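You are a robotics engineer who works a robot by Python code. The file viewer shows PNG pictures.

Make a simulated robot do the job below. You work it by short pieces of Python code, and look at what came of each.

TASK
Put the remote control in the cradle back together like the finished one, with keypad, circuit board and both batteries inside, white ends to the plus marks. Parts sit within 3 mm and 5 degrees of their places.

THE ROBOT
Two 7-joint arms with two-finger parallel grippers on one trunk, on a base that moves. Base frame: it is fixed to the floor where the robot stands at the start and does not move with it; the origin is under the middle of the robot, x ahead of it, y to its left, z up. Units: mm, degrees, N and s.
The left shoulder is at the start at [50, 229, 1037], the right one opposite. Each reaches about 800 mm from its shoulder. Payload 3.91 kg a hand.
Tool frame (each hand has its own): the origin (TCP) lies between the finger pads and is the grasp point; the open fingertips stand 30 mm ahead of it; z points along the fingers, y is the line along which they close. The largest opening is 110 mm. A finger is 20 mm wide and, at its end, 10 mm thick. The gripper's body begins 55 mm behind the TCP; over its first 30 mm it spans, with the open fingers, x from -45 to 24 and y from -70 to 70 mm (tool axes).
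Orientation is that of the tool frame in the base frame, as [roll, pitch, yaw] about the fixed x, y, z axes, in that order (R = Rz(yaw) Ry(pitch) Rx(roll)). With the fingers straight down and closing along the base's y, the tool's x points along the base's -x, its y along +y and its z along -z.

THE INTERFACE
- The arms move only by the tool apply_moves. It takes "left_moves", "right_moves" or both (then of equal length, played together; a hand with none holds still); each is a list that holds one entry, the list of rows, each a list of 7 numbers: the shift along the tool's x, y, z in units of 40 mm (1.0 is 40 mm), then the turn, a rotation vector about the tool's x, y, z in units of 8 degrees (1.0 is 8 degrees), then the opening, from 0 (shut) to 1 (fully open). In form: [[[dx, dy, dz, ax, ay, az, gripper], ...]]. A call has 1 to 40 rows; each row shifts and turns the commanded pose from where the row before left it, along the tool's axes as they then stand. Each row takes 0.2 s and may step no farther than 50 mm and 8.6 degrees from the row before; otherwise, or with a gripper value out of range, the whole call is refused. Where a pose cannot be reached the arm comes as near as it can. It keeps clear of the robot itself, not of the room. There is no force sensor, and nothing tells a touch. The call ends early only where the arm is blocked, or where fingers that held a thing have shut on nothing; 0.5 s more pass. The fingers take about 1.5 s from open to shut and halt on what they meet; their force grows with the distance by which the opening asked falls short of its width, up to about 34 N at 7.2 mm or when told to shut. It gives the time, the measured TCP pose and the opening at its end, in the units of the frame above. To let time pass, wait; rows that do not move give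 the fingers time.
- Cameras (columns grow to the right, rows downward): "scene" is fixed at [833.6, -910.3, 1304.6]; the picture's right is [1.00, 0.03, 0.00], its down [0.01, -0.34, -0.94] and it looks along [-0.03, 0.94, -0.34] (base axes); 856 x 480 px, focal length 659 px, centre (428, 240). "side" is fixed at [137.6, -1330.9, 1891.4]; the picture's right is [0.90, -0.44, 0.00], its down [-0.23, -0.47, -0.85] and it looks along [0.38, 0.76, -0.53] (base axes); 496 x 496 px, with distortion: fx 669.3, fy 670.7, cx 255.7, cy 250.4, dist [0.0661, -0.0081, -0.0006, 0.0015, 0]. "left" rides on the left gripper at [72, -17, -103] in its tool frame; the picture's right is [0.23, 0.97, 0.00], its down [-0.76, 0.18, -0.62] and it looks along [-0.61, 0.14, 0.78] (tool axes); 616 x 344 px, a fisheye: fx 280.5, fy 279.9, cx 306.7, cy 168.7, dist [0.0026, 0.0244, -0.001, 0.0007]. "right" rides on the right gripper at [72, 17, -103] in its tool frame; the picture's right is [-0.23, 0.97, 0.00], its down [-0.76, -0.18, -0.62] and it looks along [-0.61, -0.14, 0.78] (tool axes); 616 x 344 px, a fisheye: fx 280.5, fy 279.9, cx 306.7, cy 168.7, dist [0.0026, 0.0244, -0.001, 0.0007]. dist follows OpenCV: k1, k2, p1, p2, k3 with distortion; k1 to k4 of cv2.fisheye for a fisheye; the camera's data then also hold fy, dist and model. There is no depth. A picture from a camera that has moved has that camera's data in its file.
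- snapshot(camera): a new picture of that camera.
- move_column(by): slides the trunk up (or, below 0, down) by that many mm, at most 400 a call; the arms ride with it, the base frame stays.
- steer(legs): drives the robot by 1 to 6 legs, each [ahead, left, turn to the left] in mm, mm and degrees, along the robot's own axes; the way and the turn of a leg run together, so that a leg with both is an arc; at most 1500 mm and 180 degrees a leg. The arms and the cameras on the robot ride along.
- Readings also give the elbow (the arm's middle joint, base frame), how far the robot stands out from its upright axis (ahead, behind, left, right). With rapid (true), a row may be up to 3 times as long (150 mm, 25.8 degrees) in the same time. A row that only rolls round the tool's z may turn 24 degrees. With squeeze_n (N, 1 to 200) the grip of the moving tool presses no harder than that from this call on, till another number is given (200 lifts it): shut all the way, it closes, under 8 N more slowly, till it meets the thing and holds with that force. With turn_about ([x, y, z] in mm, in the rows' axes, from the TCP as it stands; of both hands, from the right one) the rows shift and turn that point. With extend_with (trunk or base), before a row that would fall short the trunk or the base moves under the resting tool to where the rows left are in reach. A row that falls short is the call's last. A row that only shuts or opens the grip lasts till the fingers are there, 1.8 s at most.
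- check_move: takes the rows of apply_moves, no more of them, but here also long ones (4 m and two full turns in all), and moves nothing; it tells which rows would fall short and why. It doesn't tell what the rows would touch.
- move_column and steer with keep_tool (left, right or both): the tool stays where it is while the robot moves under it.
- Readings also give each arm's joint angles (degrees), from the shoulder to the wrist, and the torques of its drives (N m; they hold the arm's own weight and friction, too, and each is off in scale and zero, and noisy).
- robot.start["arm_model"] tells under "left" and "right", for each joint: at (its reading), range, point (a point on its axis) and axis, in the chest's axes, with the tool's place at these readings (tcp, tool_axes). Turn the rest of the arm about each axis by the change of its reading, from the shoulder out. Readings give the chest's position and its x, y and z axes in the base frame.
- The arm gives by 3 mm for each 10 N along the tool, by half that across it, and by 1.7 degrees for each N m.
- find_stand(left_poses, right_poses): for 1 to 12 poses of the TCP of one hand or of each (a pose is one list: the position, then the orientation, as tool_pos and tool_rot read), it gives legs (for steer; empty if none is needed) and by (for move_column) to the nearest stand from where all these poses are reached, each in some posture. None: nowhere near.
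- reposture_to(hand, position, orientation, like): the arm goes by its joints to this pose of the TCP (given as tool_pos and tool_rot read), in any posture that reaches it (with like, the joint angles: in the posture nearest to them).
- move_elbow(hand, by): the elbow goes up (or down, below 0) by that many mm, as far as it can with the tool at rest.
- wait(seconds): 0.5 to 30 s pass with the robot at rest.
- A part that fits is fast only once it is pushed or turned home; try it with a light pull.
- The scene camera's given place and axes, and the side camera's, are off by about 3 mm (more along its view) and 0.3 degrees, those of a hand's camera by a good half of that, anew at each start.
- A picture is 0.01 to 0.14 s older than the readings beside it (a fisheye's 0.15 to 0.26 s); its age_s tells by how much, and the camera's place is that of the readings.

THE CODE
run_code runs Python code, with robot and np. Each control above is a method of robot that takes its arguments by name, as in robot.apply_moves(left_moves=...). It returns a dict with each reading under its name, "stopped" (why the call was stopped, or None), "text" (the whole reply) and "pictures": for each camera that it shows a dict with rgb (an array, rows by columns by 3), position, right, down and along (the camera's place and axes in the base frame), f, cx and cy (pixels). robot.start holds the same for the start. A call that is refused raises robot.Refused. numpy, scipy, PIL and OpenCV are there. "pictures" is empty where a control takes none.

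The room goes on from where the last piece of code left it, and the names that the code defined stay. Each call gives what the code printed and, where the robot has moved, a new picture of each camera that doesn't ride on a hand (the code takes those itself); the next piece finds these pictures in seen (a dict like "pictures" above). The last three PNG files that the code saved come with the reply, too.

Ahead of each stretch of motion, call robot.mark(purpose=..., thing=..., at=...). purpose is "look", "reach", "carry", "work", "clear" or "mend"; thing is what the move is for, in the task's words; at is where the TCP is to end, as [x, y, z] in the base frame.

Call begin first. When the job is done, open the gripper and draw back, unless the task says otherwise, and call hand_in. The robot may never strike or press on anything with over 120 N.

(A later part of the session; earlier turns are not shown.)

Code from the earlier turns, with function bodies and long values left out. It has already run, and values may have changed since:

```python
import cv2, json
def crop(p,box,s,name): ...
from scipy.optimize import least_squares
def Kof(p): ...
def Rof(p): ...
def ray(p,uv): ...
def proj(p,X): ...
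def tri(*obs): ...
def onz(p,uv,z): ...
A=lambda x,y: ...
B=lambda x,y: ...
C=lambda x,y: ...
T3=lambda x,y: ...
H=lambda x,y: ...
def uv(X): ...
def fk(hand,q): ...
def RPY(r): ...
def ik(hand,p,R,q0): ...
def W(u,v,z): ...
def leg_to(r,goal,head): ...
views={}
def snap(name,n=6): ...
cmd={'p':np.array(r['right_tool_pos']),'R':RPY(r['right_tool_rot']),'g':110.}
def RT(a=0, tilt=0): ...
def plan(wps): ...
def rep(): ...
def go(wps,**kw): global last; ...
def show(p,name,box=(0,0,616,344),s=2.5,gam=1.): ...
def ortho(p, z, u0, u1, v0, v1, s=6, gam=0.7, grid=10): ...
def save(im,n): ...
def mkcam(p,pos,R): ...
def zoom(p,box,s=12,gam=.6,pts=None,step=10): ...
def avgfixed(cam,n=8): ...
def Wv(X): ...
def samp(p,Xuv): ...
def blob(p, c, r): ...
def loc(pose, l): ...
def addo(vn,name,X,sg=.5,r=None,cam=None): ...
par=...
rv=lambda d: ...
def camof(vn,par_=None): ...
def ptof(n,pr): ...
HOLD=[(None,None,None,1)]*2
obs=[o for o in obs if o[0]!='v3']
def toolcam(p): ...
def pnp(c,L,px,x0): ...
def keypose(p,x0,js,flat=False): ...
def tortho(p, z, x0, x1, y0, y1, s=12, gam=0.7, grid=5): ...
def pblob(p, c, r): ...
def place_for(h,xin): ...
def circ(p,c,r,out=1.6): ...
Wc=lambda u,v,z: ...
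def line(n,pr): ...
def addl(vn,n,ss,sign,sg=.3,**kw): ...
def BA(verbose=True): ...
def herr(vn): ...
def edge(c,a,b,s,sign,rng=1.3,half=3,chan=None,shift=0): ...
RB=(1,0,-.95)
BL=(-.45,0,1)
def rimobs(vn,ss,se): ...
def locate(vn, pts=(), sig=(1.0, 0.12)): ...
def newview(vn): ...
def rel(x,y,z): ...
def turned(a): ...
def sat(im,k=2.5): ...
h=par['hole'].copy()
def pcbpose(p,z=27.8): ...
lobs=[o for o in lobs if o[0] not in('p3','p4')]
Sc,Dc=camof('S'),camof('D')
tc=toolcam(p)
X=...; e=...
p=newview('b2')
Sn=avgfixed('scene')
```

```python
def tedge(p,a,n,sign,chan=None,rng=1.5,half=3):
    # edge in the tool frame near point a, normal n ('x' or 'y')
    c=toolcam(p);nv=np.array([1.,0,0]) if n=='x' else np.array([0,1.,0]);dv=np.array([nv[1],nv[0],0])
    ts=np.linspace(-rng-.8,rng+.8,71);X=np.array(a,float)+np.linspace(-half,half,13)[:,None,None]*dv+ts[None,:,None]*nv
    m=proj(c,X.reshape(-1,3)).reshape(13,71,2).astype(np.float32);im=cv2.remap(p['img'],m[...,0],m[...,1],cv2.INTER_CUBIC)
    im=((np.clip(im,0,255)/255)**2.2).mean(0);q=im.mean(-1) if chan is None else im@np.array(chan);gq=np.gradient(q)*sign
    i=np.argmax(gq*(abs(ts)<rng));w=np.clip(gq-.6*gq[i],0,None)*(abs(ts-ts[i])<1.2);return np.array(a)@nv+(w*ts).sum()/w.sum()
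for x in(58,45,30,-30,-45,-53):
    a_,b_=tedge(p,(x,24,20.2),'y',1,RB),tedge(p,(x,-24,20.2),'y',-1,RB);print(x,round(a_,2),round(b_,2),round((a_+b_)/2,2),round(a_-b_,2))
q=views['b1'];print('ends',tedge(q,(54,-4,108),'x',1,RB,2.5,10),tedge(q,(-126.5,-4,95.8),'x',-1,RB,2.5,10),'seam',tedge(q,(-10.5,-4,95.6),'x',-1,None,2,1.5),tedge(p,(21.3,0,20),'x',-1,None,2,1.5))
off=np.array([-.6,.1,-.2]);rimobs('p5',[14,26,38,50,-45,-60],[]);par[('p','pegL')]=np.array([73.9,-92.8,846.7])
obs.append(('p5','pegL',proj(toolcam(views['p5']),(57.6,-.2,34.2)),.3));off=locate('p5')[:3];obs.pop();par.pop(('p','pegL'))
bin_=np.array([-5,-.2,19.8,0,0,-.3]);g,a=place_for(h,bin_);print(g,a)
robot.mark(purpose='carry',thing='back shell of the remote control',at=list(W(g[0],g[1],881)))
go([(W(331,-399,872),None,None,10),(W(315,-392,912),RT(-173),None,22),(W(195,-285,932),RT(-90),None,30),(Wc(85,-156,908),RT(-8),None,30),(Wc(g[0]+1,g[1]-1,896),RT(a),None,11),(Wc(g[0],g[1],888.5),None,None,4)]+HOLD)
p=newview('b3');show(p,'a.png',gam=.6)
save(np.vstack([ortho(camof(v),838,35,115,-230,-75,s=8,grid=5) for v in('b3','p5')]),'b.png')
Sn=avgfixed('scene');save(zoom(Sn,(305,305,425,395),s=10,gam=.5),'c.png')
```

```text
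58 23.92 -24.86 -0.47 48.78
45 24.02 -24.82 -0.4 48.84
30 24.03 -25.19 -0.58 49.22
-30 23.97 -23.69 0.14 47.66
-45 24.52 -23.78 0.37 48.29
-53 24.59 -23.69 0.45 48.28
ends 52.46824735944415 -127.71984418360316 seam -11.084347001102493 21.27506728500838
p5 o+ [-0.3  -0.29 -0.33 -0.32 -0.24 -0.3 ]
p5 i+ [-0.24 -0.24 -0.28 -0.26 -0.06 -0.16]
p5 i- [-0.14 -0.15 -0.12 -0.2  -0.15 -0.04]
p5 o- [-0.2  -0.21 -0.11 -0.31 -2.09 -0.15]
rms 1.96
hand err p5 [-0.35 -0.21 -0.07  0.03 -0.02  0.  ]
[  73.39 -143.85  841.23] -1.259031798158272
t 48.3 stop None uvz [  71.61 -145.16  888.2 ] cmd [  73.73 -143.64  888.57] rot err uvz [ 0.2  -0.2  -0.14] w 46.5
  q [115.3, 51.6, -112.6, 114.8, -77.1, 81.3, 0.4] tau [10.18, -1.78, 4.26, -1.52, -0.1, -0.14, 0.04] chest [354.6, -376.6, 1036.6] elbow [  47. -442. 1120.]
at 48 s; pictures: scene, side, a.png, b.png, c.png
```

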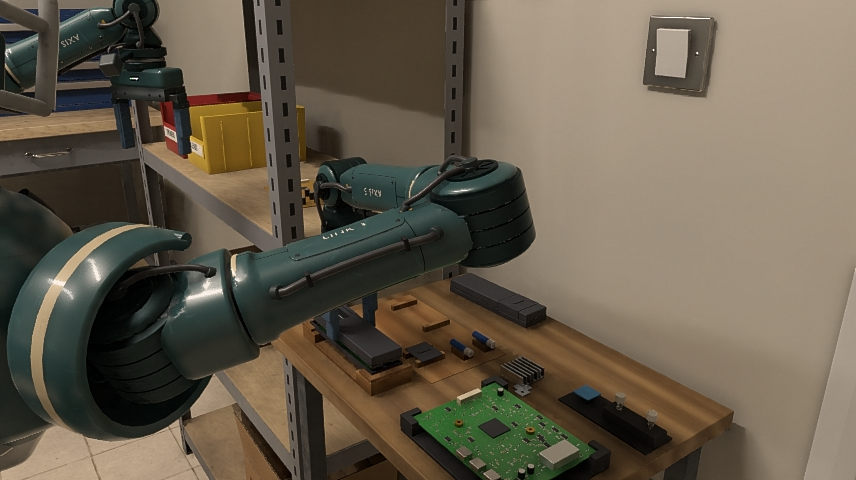

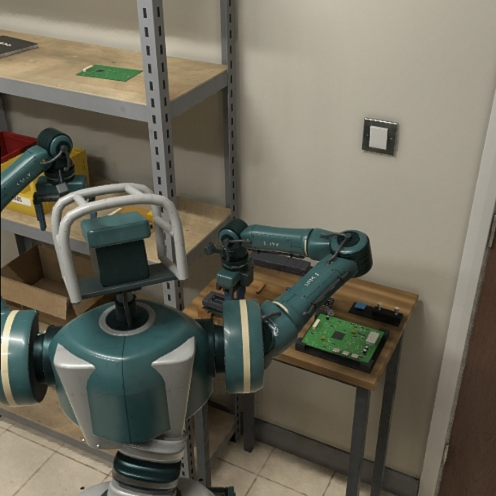

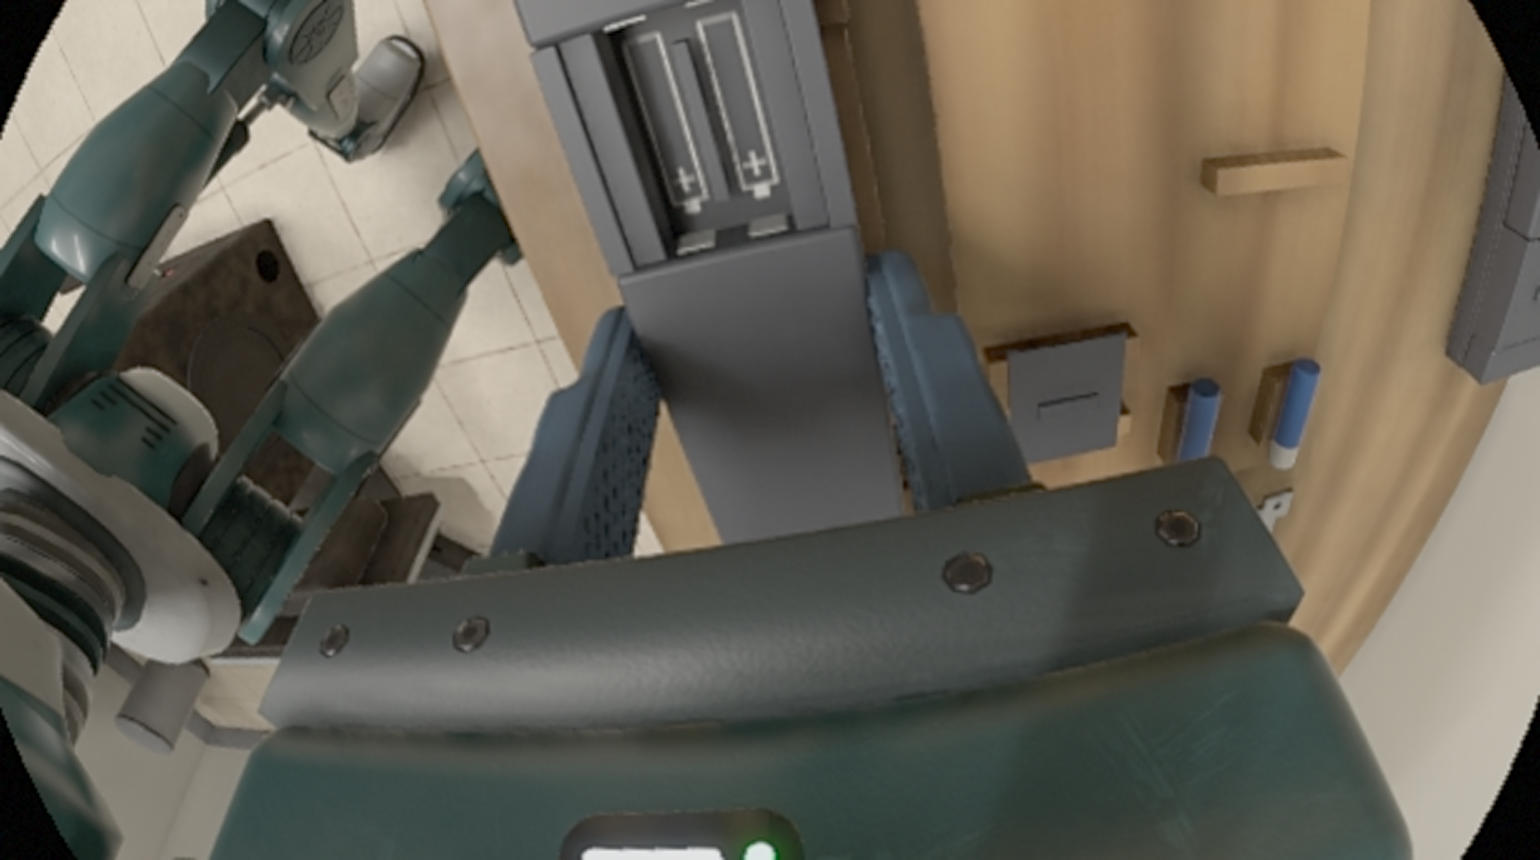

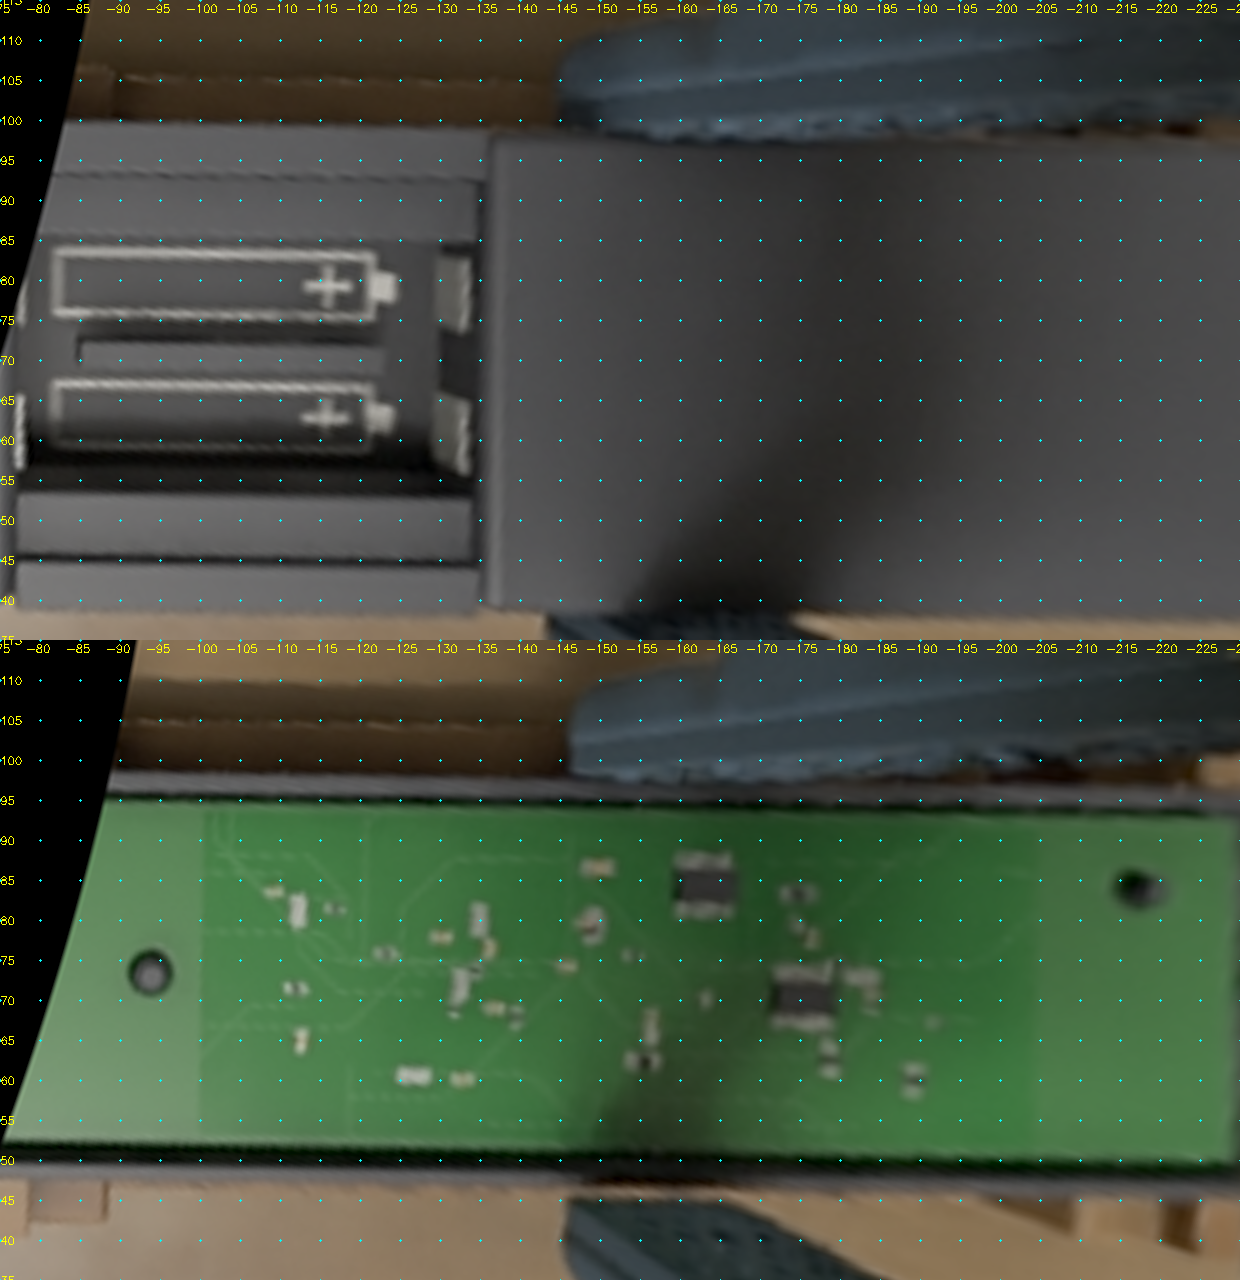

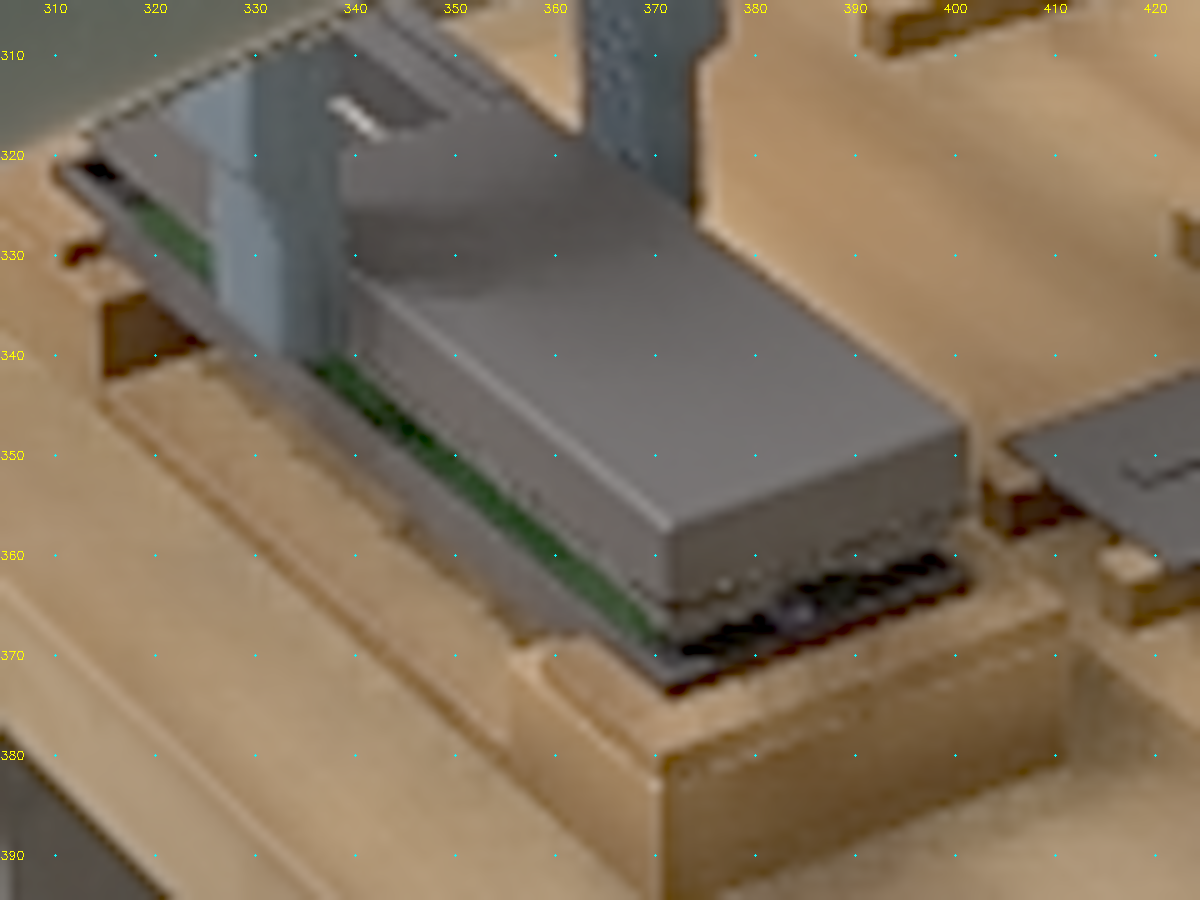

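```python
from scipy.ndimage import gaussian_filter,map_coordinates
def gray(p):
    if 'gr' not in p: p['gr']=gaussian_filter(np.log(p['img'][...,0]+8),.8)
    return p['gr']
def align(vn,ref,patches,sig=(1.,.1),noise=.12):
    cr=camof(ref);XS=[];RS=[]
    nz=lambda a:(a-a.mean())/a.std()
    for px,z,r in patches:
        gx,gy=np.meshgrid(np.arange(-r,r+1.),np.arange(-r,r+1.));q=np.c_[gx.ravel()+px[0],gy.ravel()+px[1]]
        XS.append(onz(cr,q,z));RS.append(nz(map_coordinates(gray(views[ref]),q.T[::-1],order=1)))
    d0=par[('v',vn)].copy();d0[3:]=0
    def f(d,det=False):
        pr=dict(par);pr[('v',vn)]=d;c=camof(vn,pr)
        es=[nz(map_coordinates(gray(views[vn]),proj(c,X).T[::-1],order=1,mode='nearest'))-r_ for X,r_ in zip(XS,RS)]
        if det: return np.array([e.std() for e in es])
        return np.concatenate([(d-d0)[:3]/sig[0],d[3:]/sig[1]]+[e/noise/np.sqrt(len(e)/8) for e in es])
    s=least_squares(f,d0,diff_step=None,x_scale=[1,1,1,.2,.2,.2]);par[('v',vn)]=s.x;print('patch rms',f(s.x,True),'sd',np.sqrt(np.diag(np.linalg.inv(s.jac.T@s.jac))));return herr(vn)
lobs=[o for o in lobs if o[0]!='p5'];addl('p5','o+',[14,26,38,50,-45,-60],-1,chan=BL);addl('p5','i+',[14,26,38,50,-45,-60],1,chan=BL,rng=1);addl('p5','i-',[14,26,38,50,-45,-60],-1,chan=BL);addl('p5','o-',[14,26,38,50,-30,-60],-1,chan=RB)
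par[('p','pegL')]=np.array([73.9,-92.8,846.7]);obs.append(('p5','pegL',proj(toolcam(views['p5']),(57.6,-.2,34.2)),.3));locate('p5');obs.pop();par.pop(('p','pegL'))
PT5=[(H(1235,172),828,9),(H(1355,160),828,8),(H(1135,342),829,8),(H(1015,360),829,7),(H(1080,405),830,14),(H(1120,445),830,6),(H(1220,398),831,8),(H(1318,378),831,8),(H(1298,460),832,6),(H(440,105),819,7),(H(545,355),819,7),(H(515,290),819,7)]
e=align('b3','p5',PT5)
print('check p5 from v9');keep=par[('v','v9')].copy();align('v9','p5',PT5[2:9]+PT5[10:]);par[('v','v9')]=keep;herr('v9')
for x in(58,45,30,-30,-45,-53):
    a_,b_=tedge(p,(x,24,20.),'y',1,RB),tedge(p,(x,-24,20.),'y',-1,RB);print(x,round(a_,2),round(b_,2),round((a_+b_)/2,2),round(a_-b_,2))
print('seam',tedge(p,(21.3,0,20),'x',-1,None,2,1.5))
save(tortho(p,30,15,70,-26,26,s=22,gam=.6),'a.png')
```

```text
p5 o+ [-0.06 -0.05 -0.08 -0.07  0.02 -0.08]
p5 i+ [-0.01  0.01 -0.02 -0.    0.19  0.07]
p5 i- [ 0.03  0.04  0.06 -0.03  0.02  0.15]
p5 o- [-0.   -0.06  0.07 -0.16  0.01 -0.  ]
rms 0.74
hand err p5 [-0.35 -0.2   0.    0.01 -0.01 -0.02]
patch rms [0.23 0.18 0.16 0.26 0.2  0.09 0.16 0.13 0.1  0.38 0.3  0.36] sd [0. 0. 0. 0. 0. 0.]
hand err b3 [-0.34 -0.28  0.   -0.06  0.05 -0.15]
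check p5 from v9
patch rms [1.05 1.36 1.3  0.1  0.65 0.4  0.31 1.13 1.96] sd [0.01 0.   0.01 0.   0.   0.  ]
hand err v9 [-0.58  0.09 -0.3  -0.    0.01  0.01]
hand err v9 [-0.58  0.08 -0.3   0.05 -0.05 -0.1 ]
58 23.33 -25.34 -1.01 48.67
45 23.36 -25.28 -0.96 48.64
30 23.48 -25.16 -0.84 48.64
-30 23.6 -24.32 -0.36 47.92
-45 23.83 -24.19 -0.18 48.02
-53 23.99 -24.19 -0.1 48.17
seam 20.521422433555074
at 48 s; pictures: a.png
```

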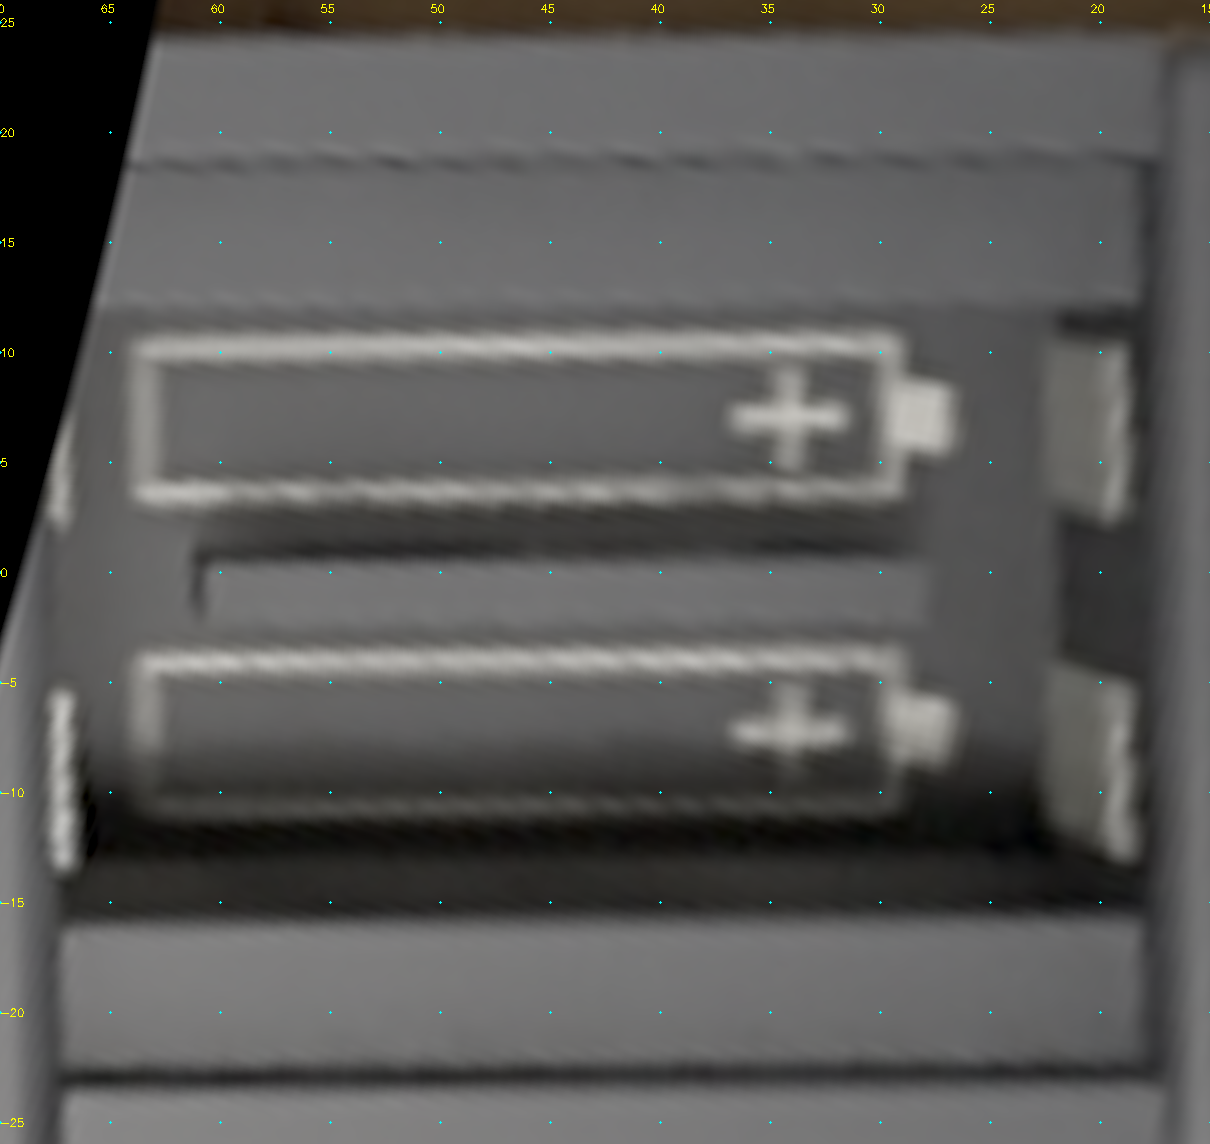

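```python
for q in views.values(): q.pop('gr',None)
def gray(p):
    if 'gr' not in p: p['gr']=gaussian_filter(np.log(p['img'][...,0].astype(np.float64)+8),.8)
    return p['gr']
par[('v','b3')]=par[('v','p5')].copy()
e=align('b3','p5',PT5)
bin_=np.array([-4.85,-.4,18.7,0,0,-.33]);g,a=place_for(h,bin_);print(g,a,'now',uv(cmd['p'])+e[:3],-1.259+e[5])
```

```text
patch rms [0.12 0.14 0.1  0.24 0.21 0.09 0.15 0.12 0.12 0.29 0.27 0.36] sd [0.11 0.14 0.11 0.07 0.05 0.04]
hand err b3 [-0.98 -1.1  -0.37  0.07 -0.11  0.08]
[  73.59 -144.    841.23] -1.289031798158272 now [  72.75 -144.74  888.2 ] -1.1765711880937322
at 48 s; pictures: none, as the robot has not moved
```

```python
off=e[:3]
go([(Wc(g[0],g[1],885),RT(a-.08),None,1.7)]+HOLD)
p=newview('b4');e=align('b4','p5',PT5);off=e[:3];print('now',uv(cmd['p'])+off)
go([(Wc(g[0],g[1],884.6),None,None,1),(Wc(g[0],g[1],879.5),None,None,1.3)]+HOLD)
p=newview('b5');e=align('b5','p5',PT5,sig=(2,.3));print('now',uv(cmd['p'])+e[:3])
def plus(p,z=30.):
    c=toolcam(p);o=[]
    for y in(7,-7):
        gx,gy=np.meshgrid(np.arange(31.2,37.6,.2),y+np.arange(-2.2,2.3,.2));m=proj(c,np.c_[gx.ravel(),gy.ravel(),0*gx.ravel()+z])
        w=map_coordinates(p['img'][...,1].astype(float),m.T[::-1],order=1);w=np.clip(w-np.percentile(w,60),0,None);o+=[(w*gx.ravel()).sum()/w.sum(),(w*gy.ravel()).sum()/w.sum()]
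    return np.array(o)
print(plus(views['b3']),plus(p))
Sn=avgfixed('scene');save(zoom(Sn,(305,305,425,395),s=10,gam=.5),'c.png')
```

```text
t 49.2 stop None uvz [  71.8  -143.78  883.6 ] cmd [  74.57 -142.9   885.37] rot err uvz [ 0.2  -0.2  -0.03] w 46.5
  q [114.8, 51.3, -112.8, 114.5, -77.5, 80.9, 0.5] tau [10.1, -0.73, 4.1, -1.27, 0.01, -0.12, -0.03] chest [354.6, -376.6, 1036.6] elbow [  48. -437. 1117.]
patch rms [0.11 0.11 0.12 0.23 0.25 0.06 0.16 0.14 0.11 0.38 0.33 0.41] sd [0.1  0.14 0.1  0.07 0.05 0.04]
hand err b4 [-0.96 -0.93 -0.77  0.13 -0.2   0.26]
now [  73.61 -143.84  884.61]
t 50.7 stop None uvz [  73.81 -143.96  881.1 ] cmd [  74.54 -143.07  880.27] rot err uvz [ 0.1  -0.1  -0.03] w 46.5
  q [114.3, 51.2, -113.0, 114.5, -77.9, 80.6, 0.6] tau [10.1, -2.09, 3.53, -0.58, 0.0, -0.2, -0.09] chest [354.5, -376.6, 1036.6] elbow [  48. -442. 1114.]
patch rms [0.19 0.12 0.17 0.29 0.29 0.12 0.23 0.19 0.17 0.43 0.33 0.17] sd [0.11 0.18 0.12 0.09 0.06 0.05]
hand err b5 [-1.62 -2.07 -0.22  0.21 -0.29  0.62]
now [  72.92 -145.14  880.04]
[34.1   7.12 34.13 -6.95] [34.1   7.12 34.13 -6.96]
at 51 s; pictures: scene, side, c.png
```

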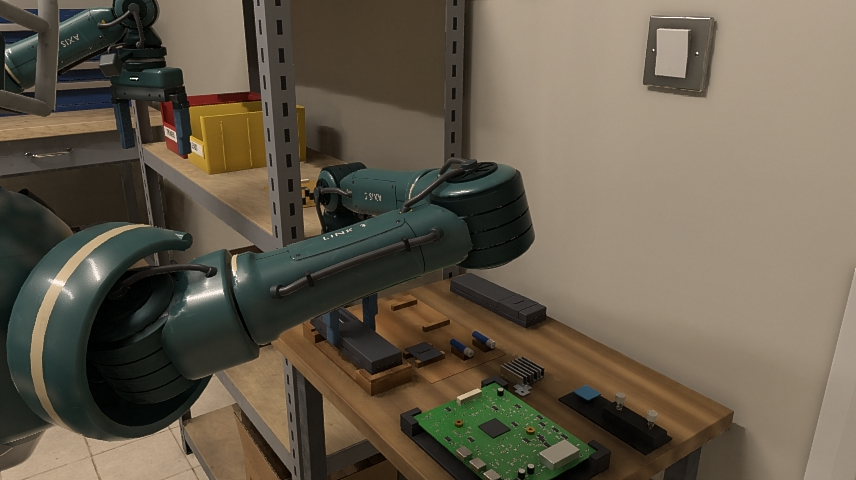

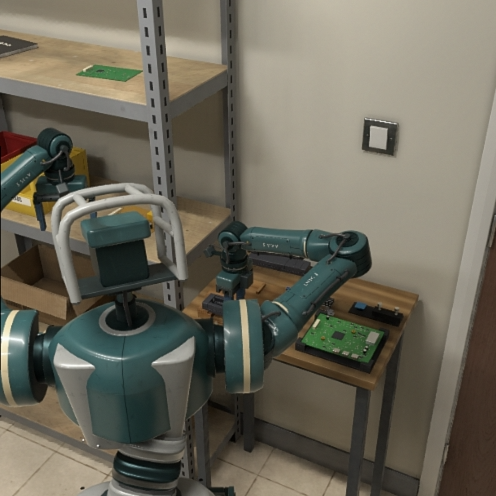

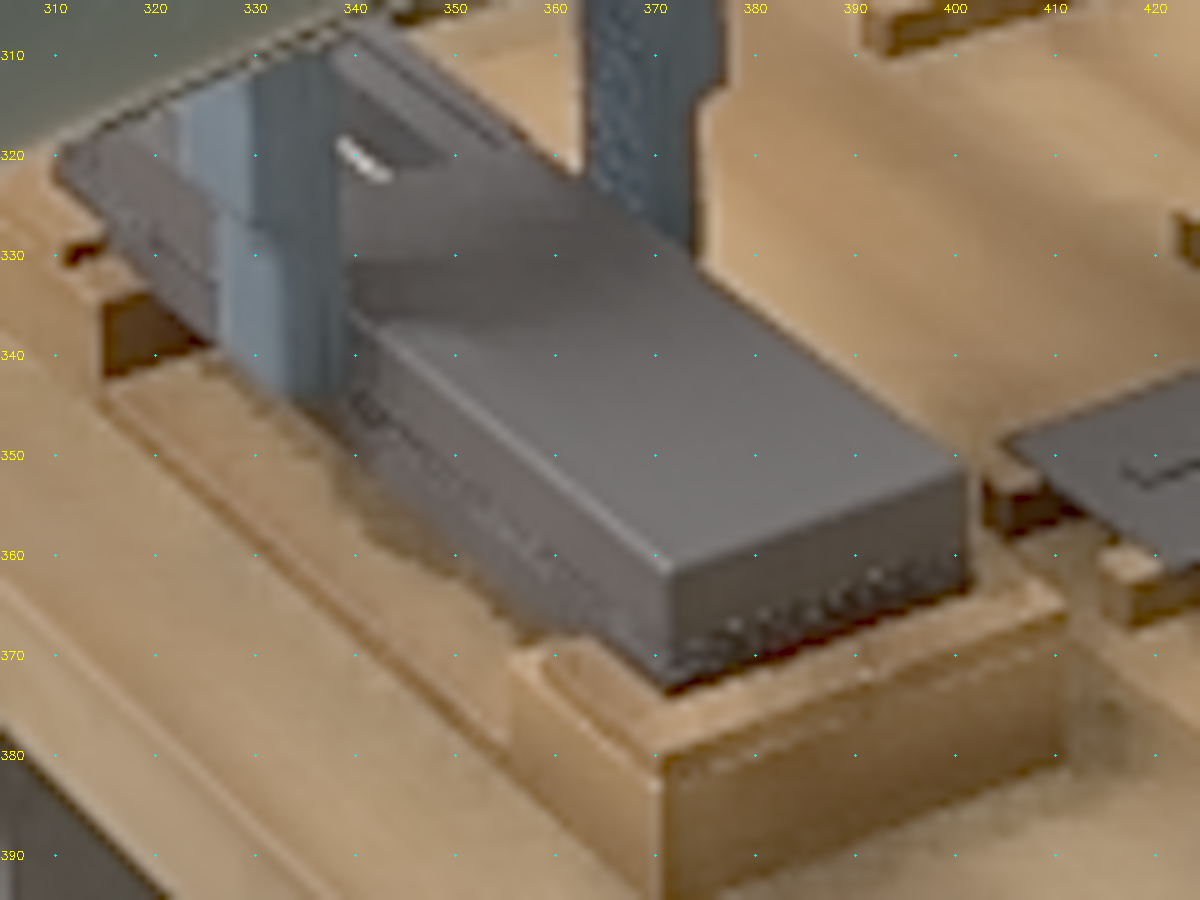

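```python
def scam(Sn): return mkcam(Sn,camof('S')['position'],Rof(camof('S')))
print(proj(scam(Sn),Wv(loc(h,[(-24,-90,6.3+d) for d in(0,12,13,14,15,16)]))))
S0=Sn
def sshift(Sa,Sb,box=(355,343,398,364)):
    a=gaussian_filter(Sa['img'][...,1],.6)[box[1]:box[3],box[0]:box[2]];b=gaussian_filter(Sb['img'][...,1],.6)
    M=np.array([[1,0,box[0]],[0,1,box[1]]],np.float32);cc,M=cv2.findTransformECC(a,b,M,cv2.MOTION_TRANSLATION,(3,100,1e-6),None,1)
    return M[:,2]-box[:2],round(cc,3)
robot.mark(purpose='work',thing='back shell of the remote control',at=list(W(g[0],g[1],879)))
zb=cmd['p'].copy()
go([(zb-[0,0,7.5],None,None,1.5)]+HOLD)
p=newview('b6');e=align('b6','b5',[(H(1215,175),828,9),(H(1340,165),828,8),(H(1130,345),829,8),(H(1078,412),830,14),(H(1215,410),831,8),(H(1312,392),831,8),(H(440,105),819,7),(H(545,355),819,7)],sig=(5,.3));print('now',uv(cmd['p'])+e[:3],plus(p))
Sn=avgfixed('scene');print(sshift(S0,Sn));save(zoom(Sn,(305,305,425,395),s=10,gam=.5),'c.png')
```

```text
[[371.31 372.36]
 [371.08 364.28]
 [371.06 363.61]
 [371.04 362.93]
 [371.02 362.25]
 [371.   361.58]]
t 52.2 stop None uvz [  72.76 -143.52  880.  ] cmd [  74.54 -143.07  872.77] rot err uvz [-0.1  -0.1  -0.03] w 46.5
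  q [114.0, 51.2, -113.0, 114.4, -78.1, 80.6, 0.6] tau [5.75, -2.36, 1.32, -0.15, -0.05, -0.96, -0.05] chest [354.4, -378.4, 1036.6] elbow [  47. -442. 1116.]
patch rms [0.12 0.05 0.08 0.19 0.15 0.1  0.04 0.09] sd [0.16 0.21 0.14 0.11 0.08 0.06]
hand err b6 [-1.64 -2.4   6.22  0.08 -0.26  0.66]
now [  72.9  -145.47  878.98] [34.11  7.12 34.17 -6.96]
(array([0.14, 0.65]), 0.995)
at 52 s; pictures: scene, side, c.png
```

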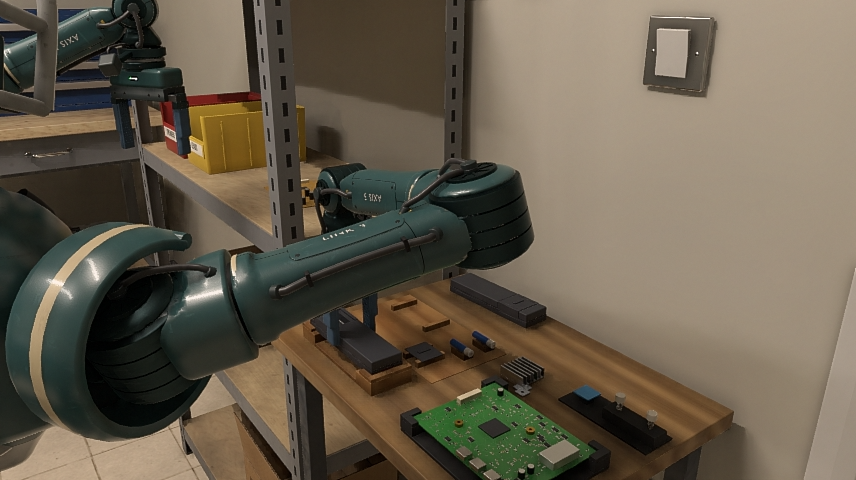

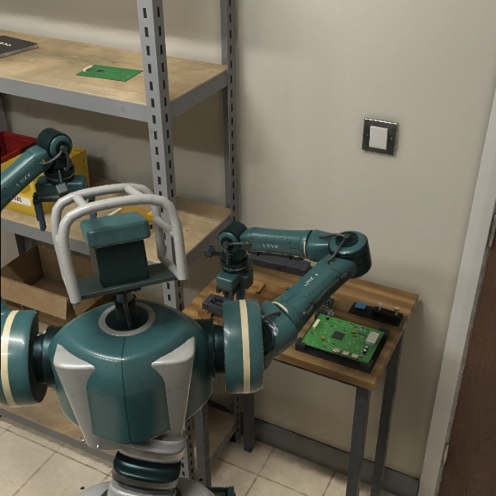

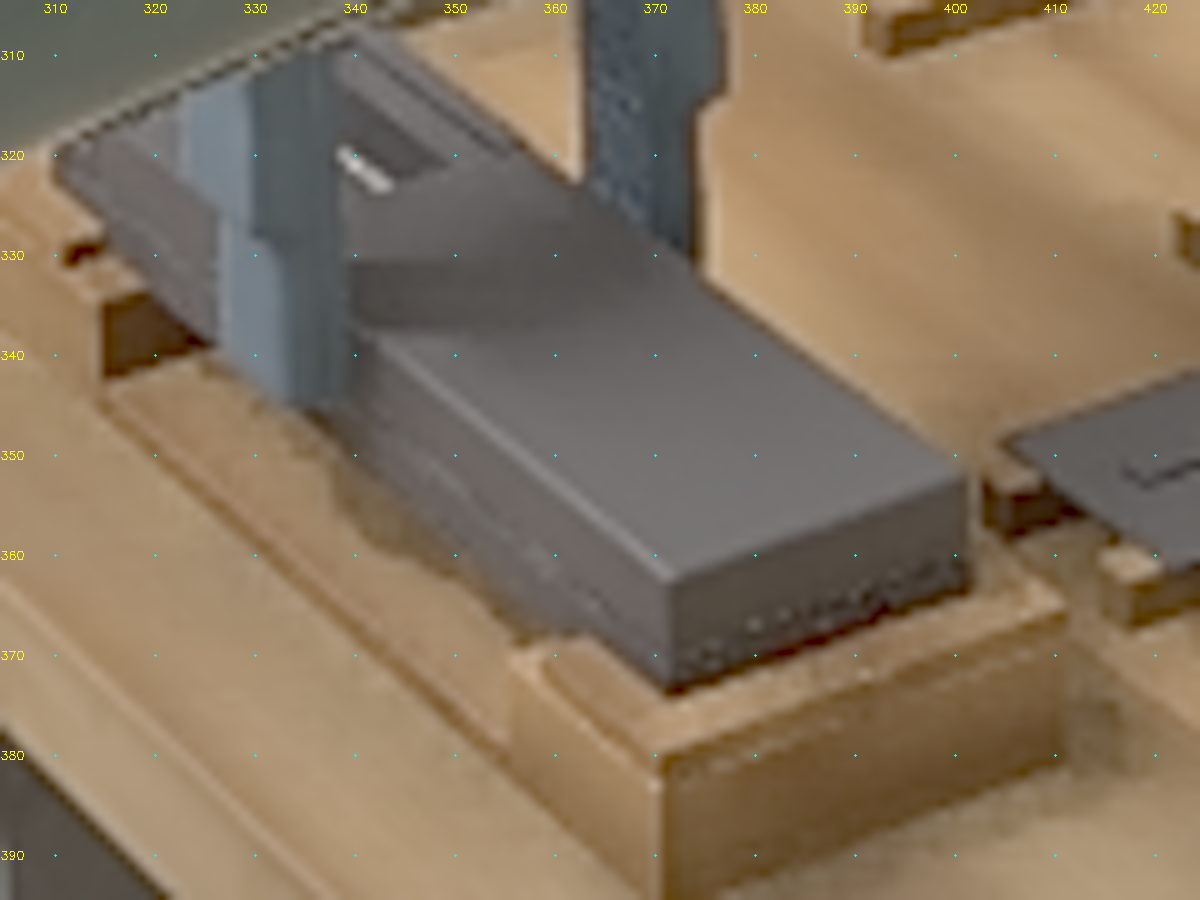

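```python
S1=Sn
PB=[(H(1215,175),828,9),(H(1340,165),828,8),(H(1130,345),829,8),(H(1078,412),830,14),(H(1215,410),831,8),(H(1312,392),831,8),(H(440,105),819,7),(H(545,355),819,7)]
go([(zb+[0,0,-1],None,None,3.3),(zb+[0,0,2],None,None,1)]+HOLD)
p=newview('b7');e=align('b7','b5',PB,sig=(5,.3));print('now',uv(cmd['p'])+e[:3],plus(p))
Sn=avgfixed('scene');print(sshift(S1,Sn));save(np.hstack([zoom(q,(335,335,415,390),s=10,gam=.5) for q in(S1,Sn)]),'c.png')
```

```text
t 53.7 stop None uvz [  73.63 -143.06  880.7 ] cmd [  74.54 -143.07  882.27] rot err uvz [-0.   -0.2  -0.03] w 46.5
  q [114.1, 51.4, -112.7, 114.6, -78.0, 80.8, 0.6] tau [11.34, -1.51, 4.52, -0.73, -0.09, -0.41, -0.03] chest [353.5, -376.5, 1037.4] elbow [  49. -437. 1113.]
patch rms [0.09 0.04 0.05 0.11 0.09 0.09 0.05 0.08] sd [0.16 0.21 0.14 0.11 0.08 0.06]
hand err b7 [-1.23 -2.16 -2.53  0.09 -0.1   0.57]
now [  73.31 -145.23  879.74] [34.1   7.12 34.18 -6.97]
(array([ 0.07, -0.63]), 0.995)
at 54 s; pictures: scene, side, c.png
```

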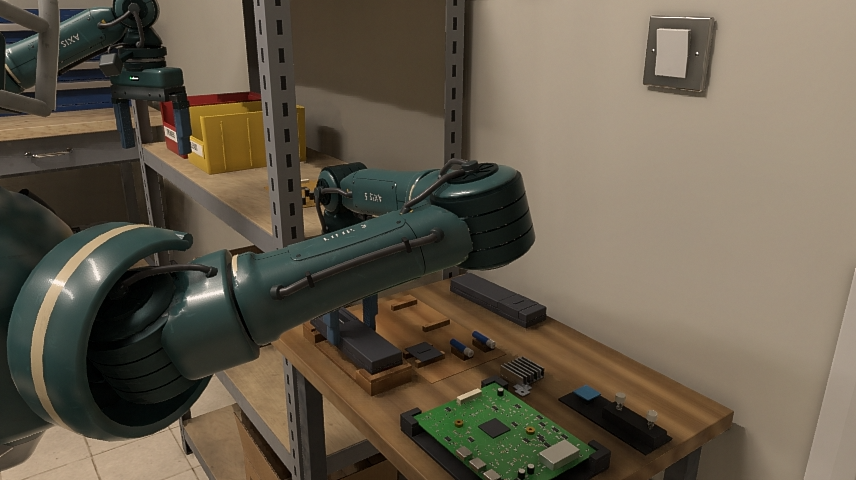

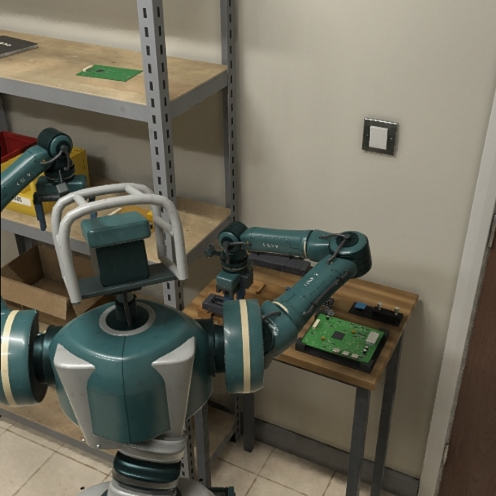

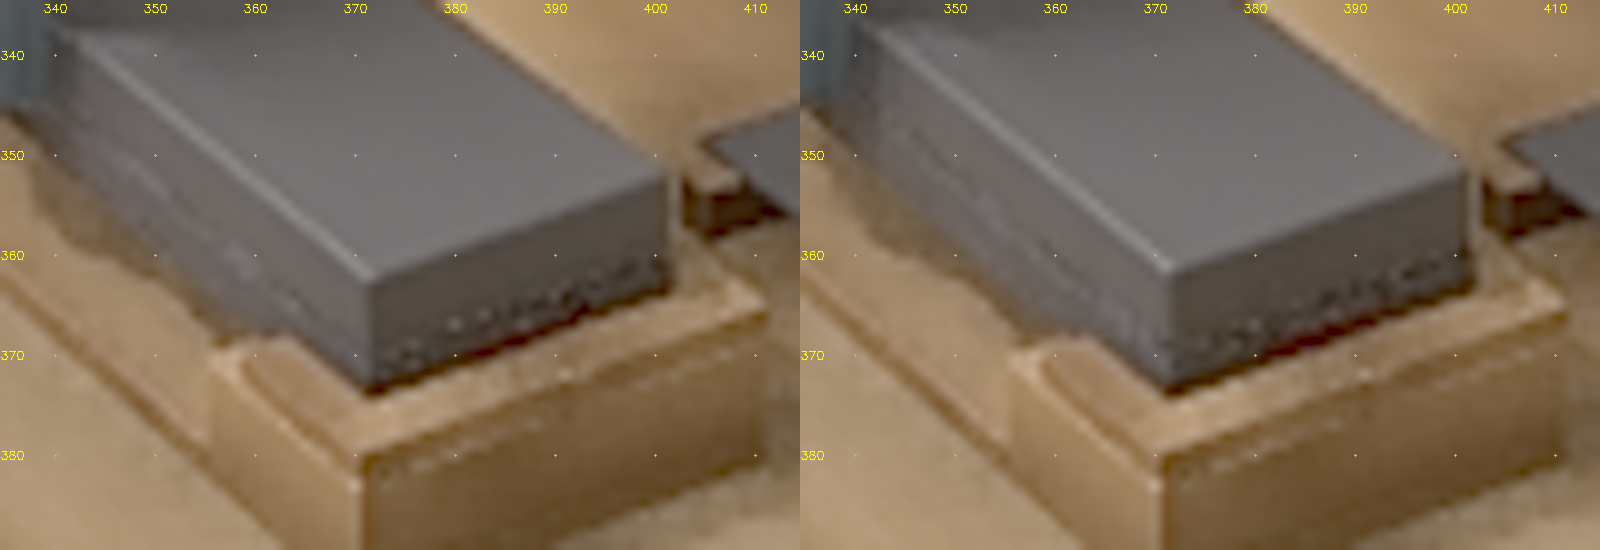

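```python
go([(zb+[0,0,4],None,None,1)]+HOLD)
p=newview('b8');e=align('b8','b5',PB,sig=(5,.3));print('now',uv(cmd['p'])+e[:3],plus(p))
Sn=avgfixed('scene');print(sshift(S1,Sn));save(np.hstack([zoom(q,(335,335,415,390),s=10,gam=.5) for q in(S1,Sn)]),'c.png')
save(np.hstack([zoom(q,(300,305,360,360),s=12,gam=.5) for q in(S1,Sn)]),'b.png')
```

```text
t 54.6 stop None uvz [  72.04 -142.83  883.3 ] cmd [  74.54 -143.07  884.27] rot err uvz [ 0.1  -0.2  -0.03] w 46.5
  q [114.4, 51.5, -112.5, 114.6, -77.8, 81.0, 0.5] tau [10.79, -1.49, 4.38, -1.57, -0.06, -0.17, -0.05] chest [353.5, -376.6, 1037.4] elbow [  50. -441. 1115.]
patch rms [0.16 0.08 0.1  0.2  0.14 0.15 0.12 0.23] sd [0.16 0.21 0.14 0.11 0.08 0.06]
hand err b8 [-1.21 -1.68 -1.5   0.15 -0.27  0.38]
now [  73.33 -144.75  882.77] [34.11  7.13 34.2  -6.98]
(array([ 0.11, -2.24]), 0.994)
at 55 s; pictures: scene, side, c.png, b.png
```

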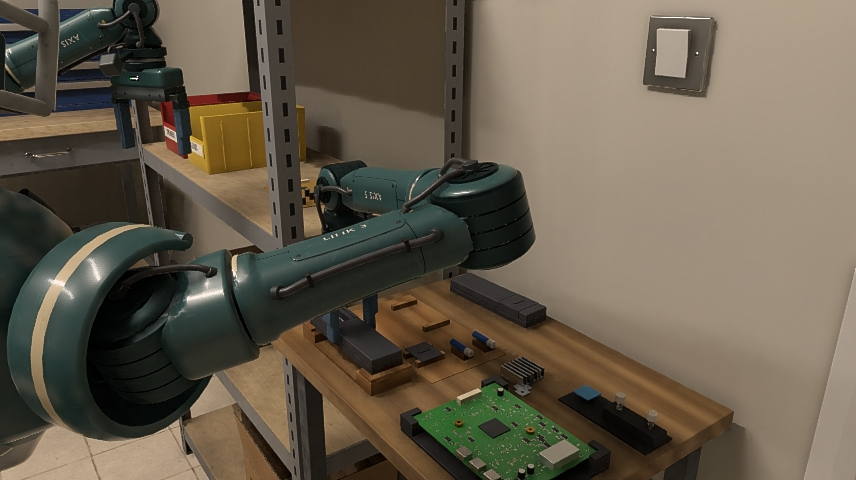

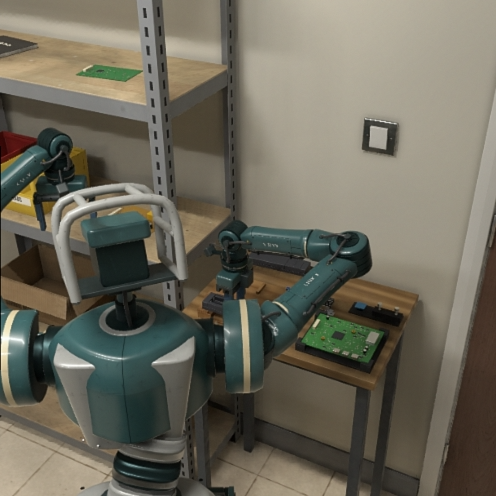

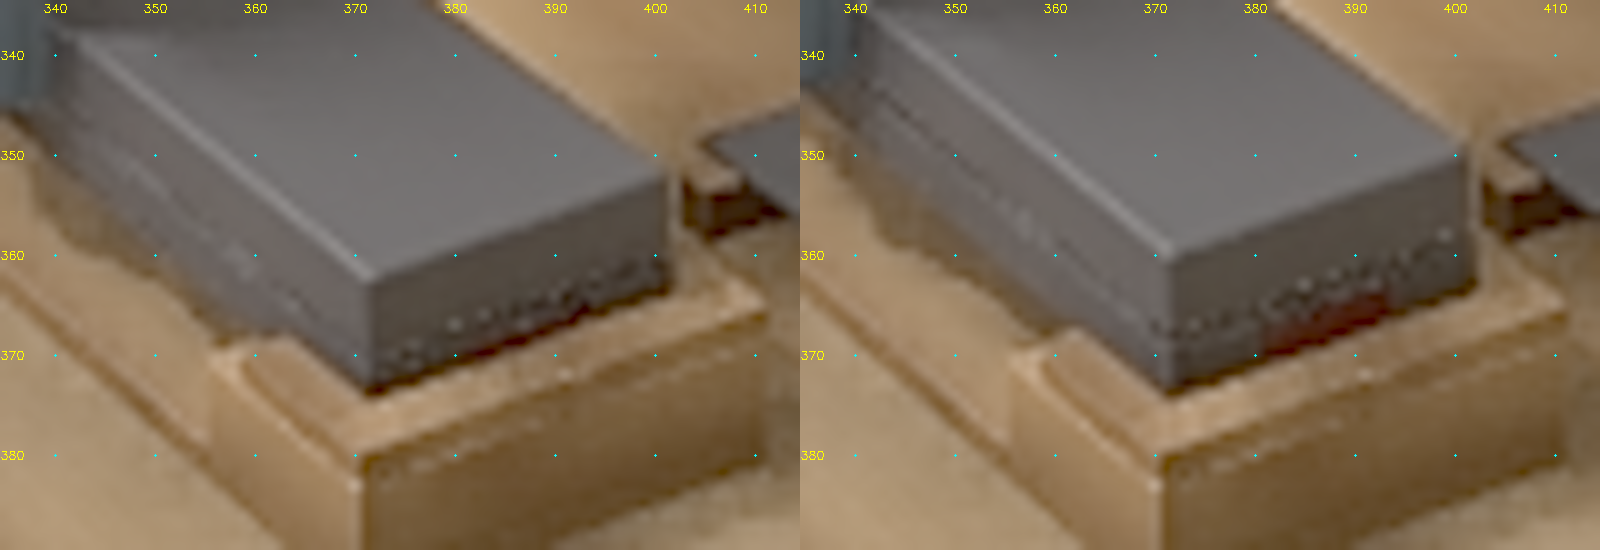

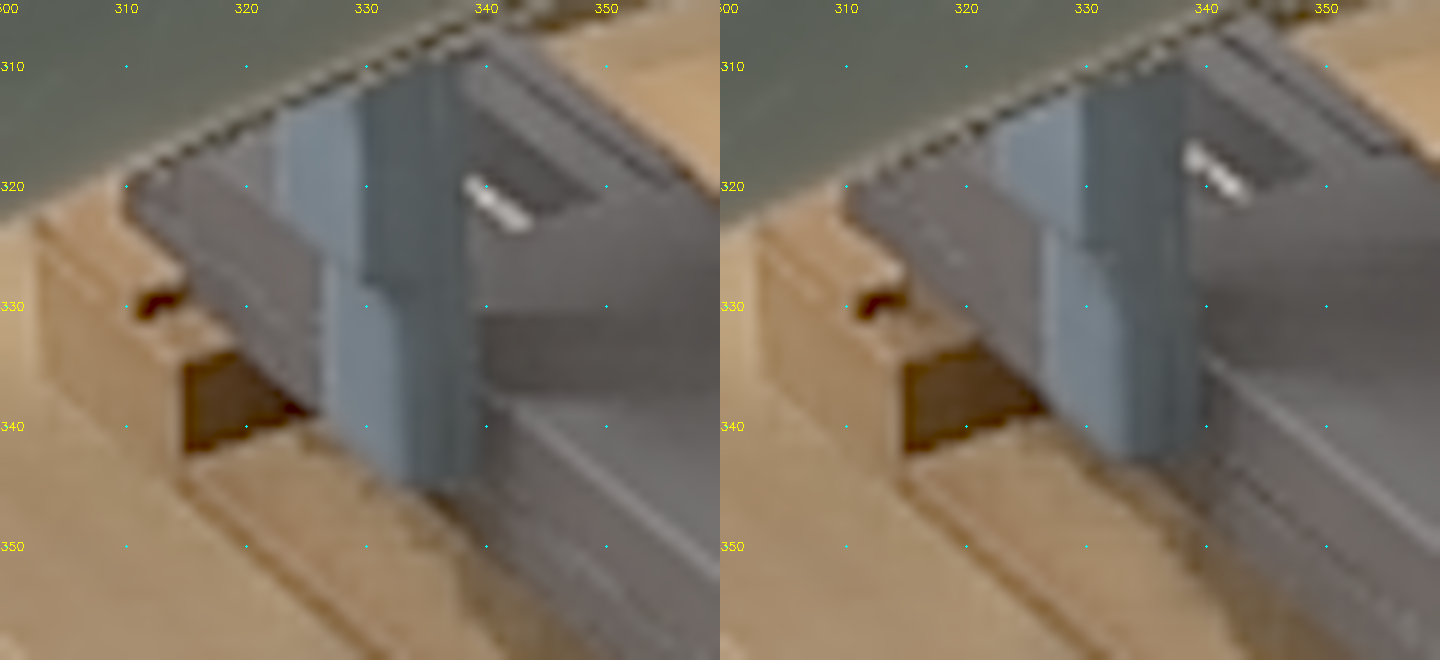

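```python
go([(zb+[0,0,-1],None,None,1.7),(zb+[0,0,-10],None,None,3),(None,None,None,1)])
Sn=avgfixed('scene');print(sshift(S1,Sn))
robot.mark(purpose='clear',thing='back shell of the remote control',at=list(zb))
go([(zb+[0,0,-.3],None,None,5),(None,None,58,1)]+HOLD)
p=newview('b9');e=align('b9','p5',PT5,sig=(2,.1));print('now',uv(cmd['p'])+e[:3],plus(p))
S2=avgfixed('scene');print(sshift(S1,S2))
save(np.vstack([np.hstack([ortho(camof(v),832,180,260,-275,-200,s=6.5) for v in vs]) for vs in[('v0','v1','v2'),('v6','v9','S')]]),'a.png')
show(p,'b.png',gam=.6)
```

```text
t 56.1 stop None uvz [  73.3  -143.81  880.6 ] cmd [  74.54 -143.07  870.27] rot err uvz [-0.1  -0.1   0.07] w 46.5
  q [113.6, 51.2, -112.6, 114.3, -78.3, 80.8, 0.5] tau [3.36, -2.69, 0.73, -0.27, -0.11, -1.25, 0.0] chest [353.9, -378.5, 1037.2] elbow [  51. -439. 1114.]
(array([ 0.09, -0.02]), 0.998)
t 57.4 stop None uvz [  73.38 -143.88  880.1 ] cmd [  74.54 -143.07  879.97] rot err uvz [-0.1   0.    0.07] w 57.9
  q [113.6, 51.3, -112.5, 114.5, -78.3, 80.9, 0.7] tau [10.54, -1.2, 3.97, -1.0, 0.07, -0.07, -0.01] chest [353.8, -376.8, 1035.3] elbow [  51. -439. 1114.]
patch rms [0.17 0.12 0.15 1.03 1.11 0.3  0.19 0.12 0.11 0.5  0.83 0.19] sd [0.09 0.13 0.1  0.07 0.05 0.04]
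hand err b9 [-1.68 -1.22 -1.28 -0.15 -0.23  0.35]
now [  72.86 -144.29  878.69] [33.9   7.06 33.93 -7.06]
(array([ 0.04, -0.21]), 0.994)
at 57 s; pictures: scene, side, a.png, b.png
```

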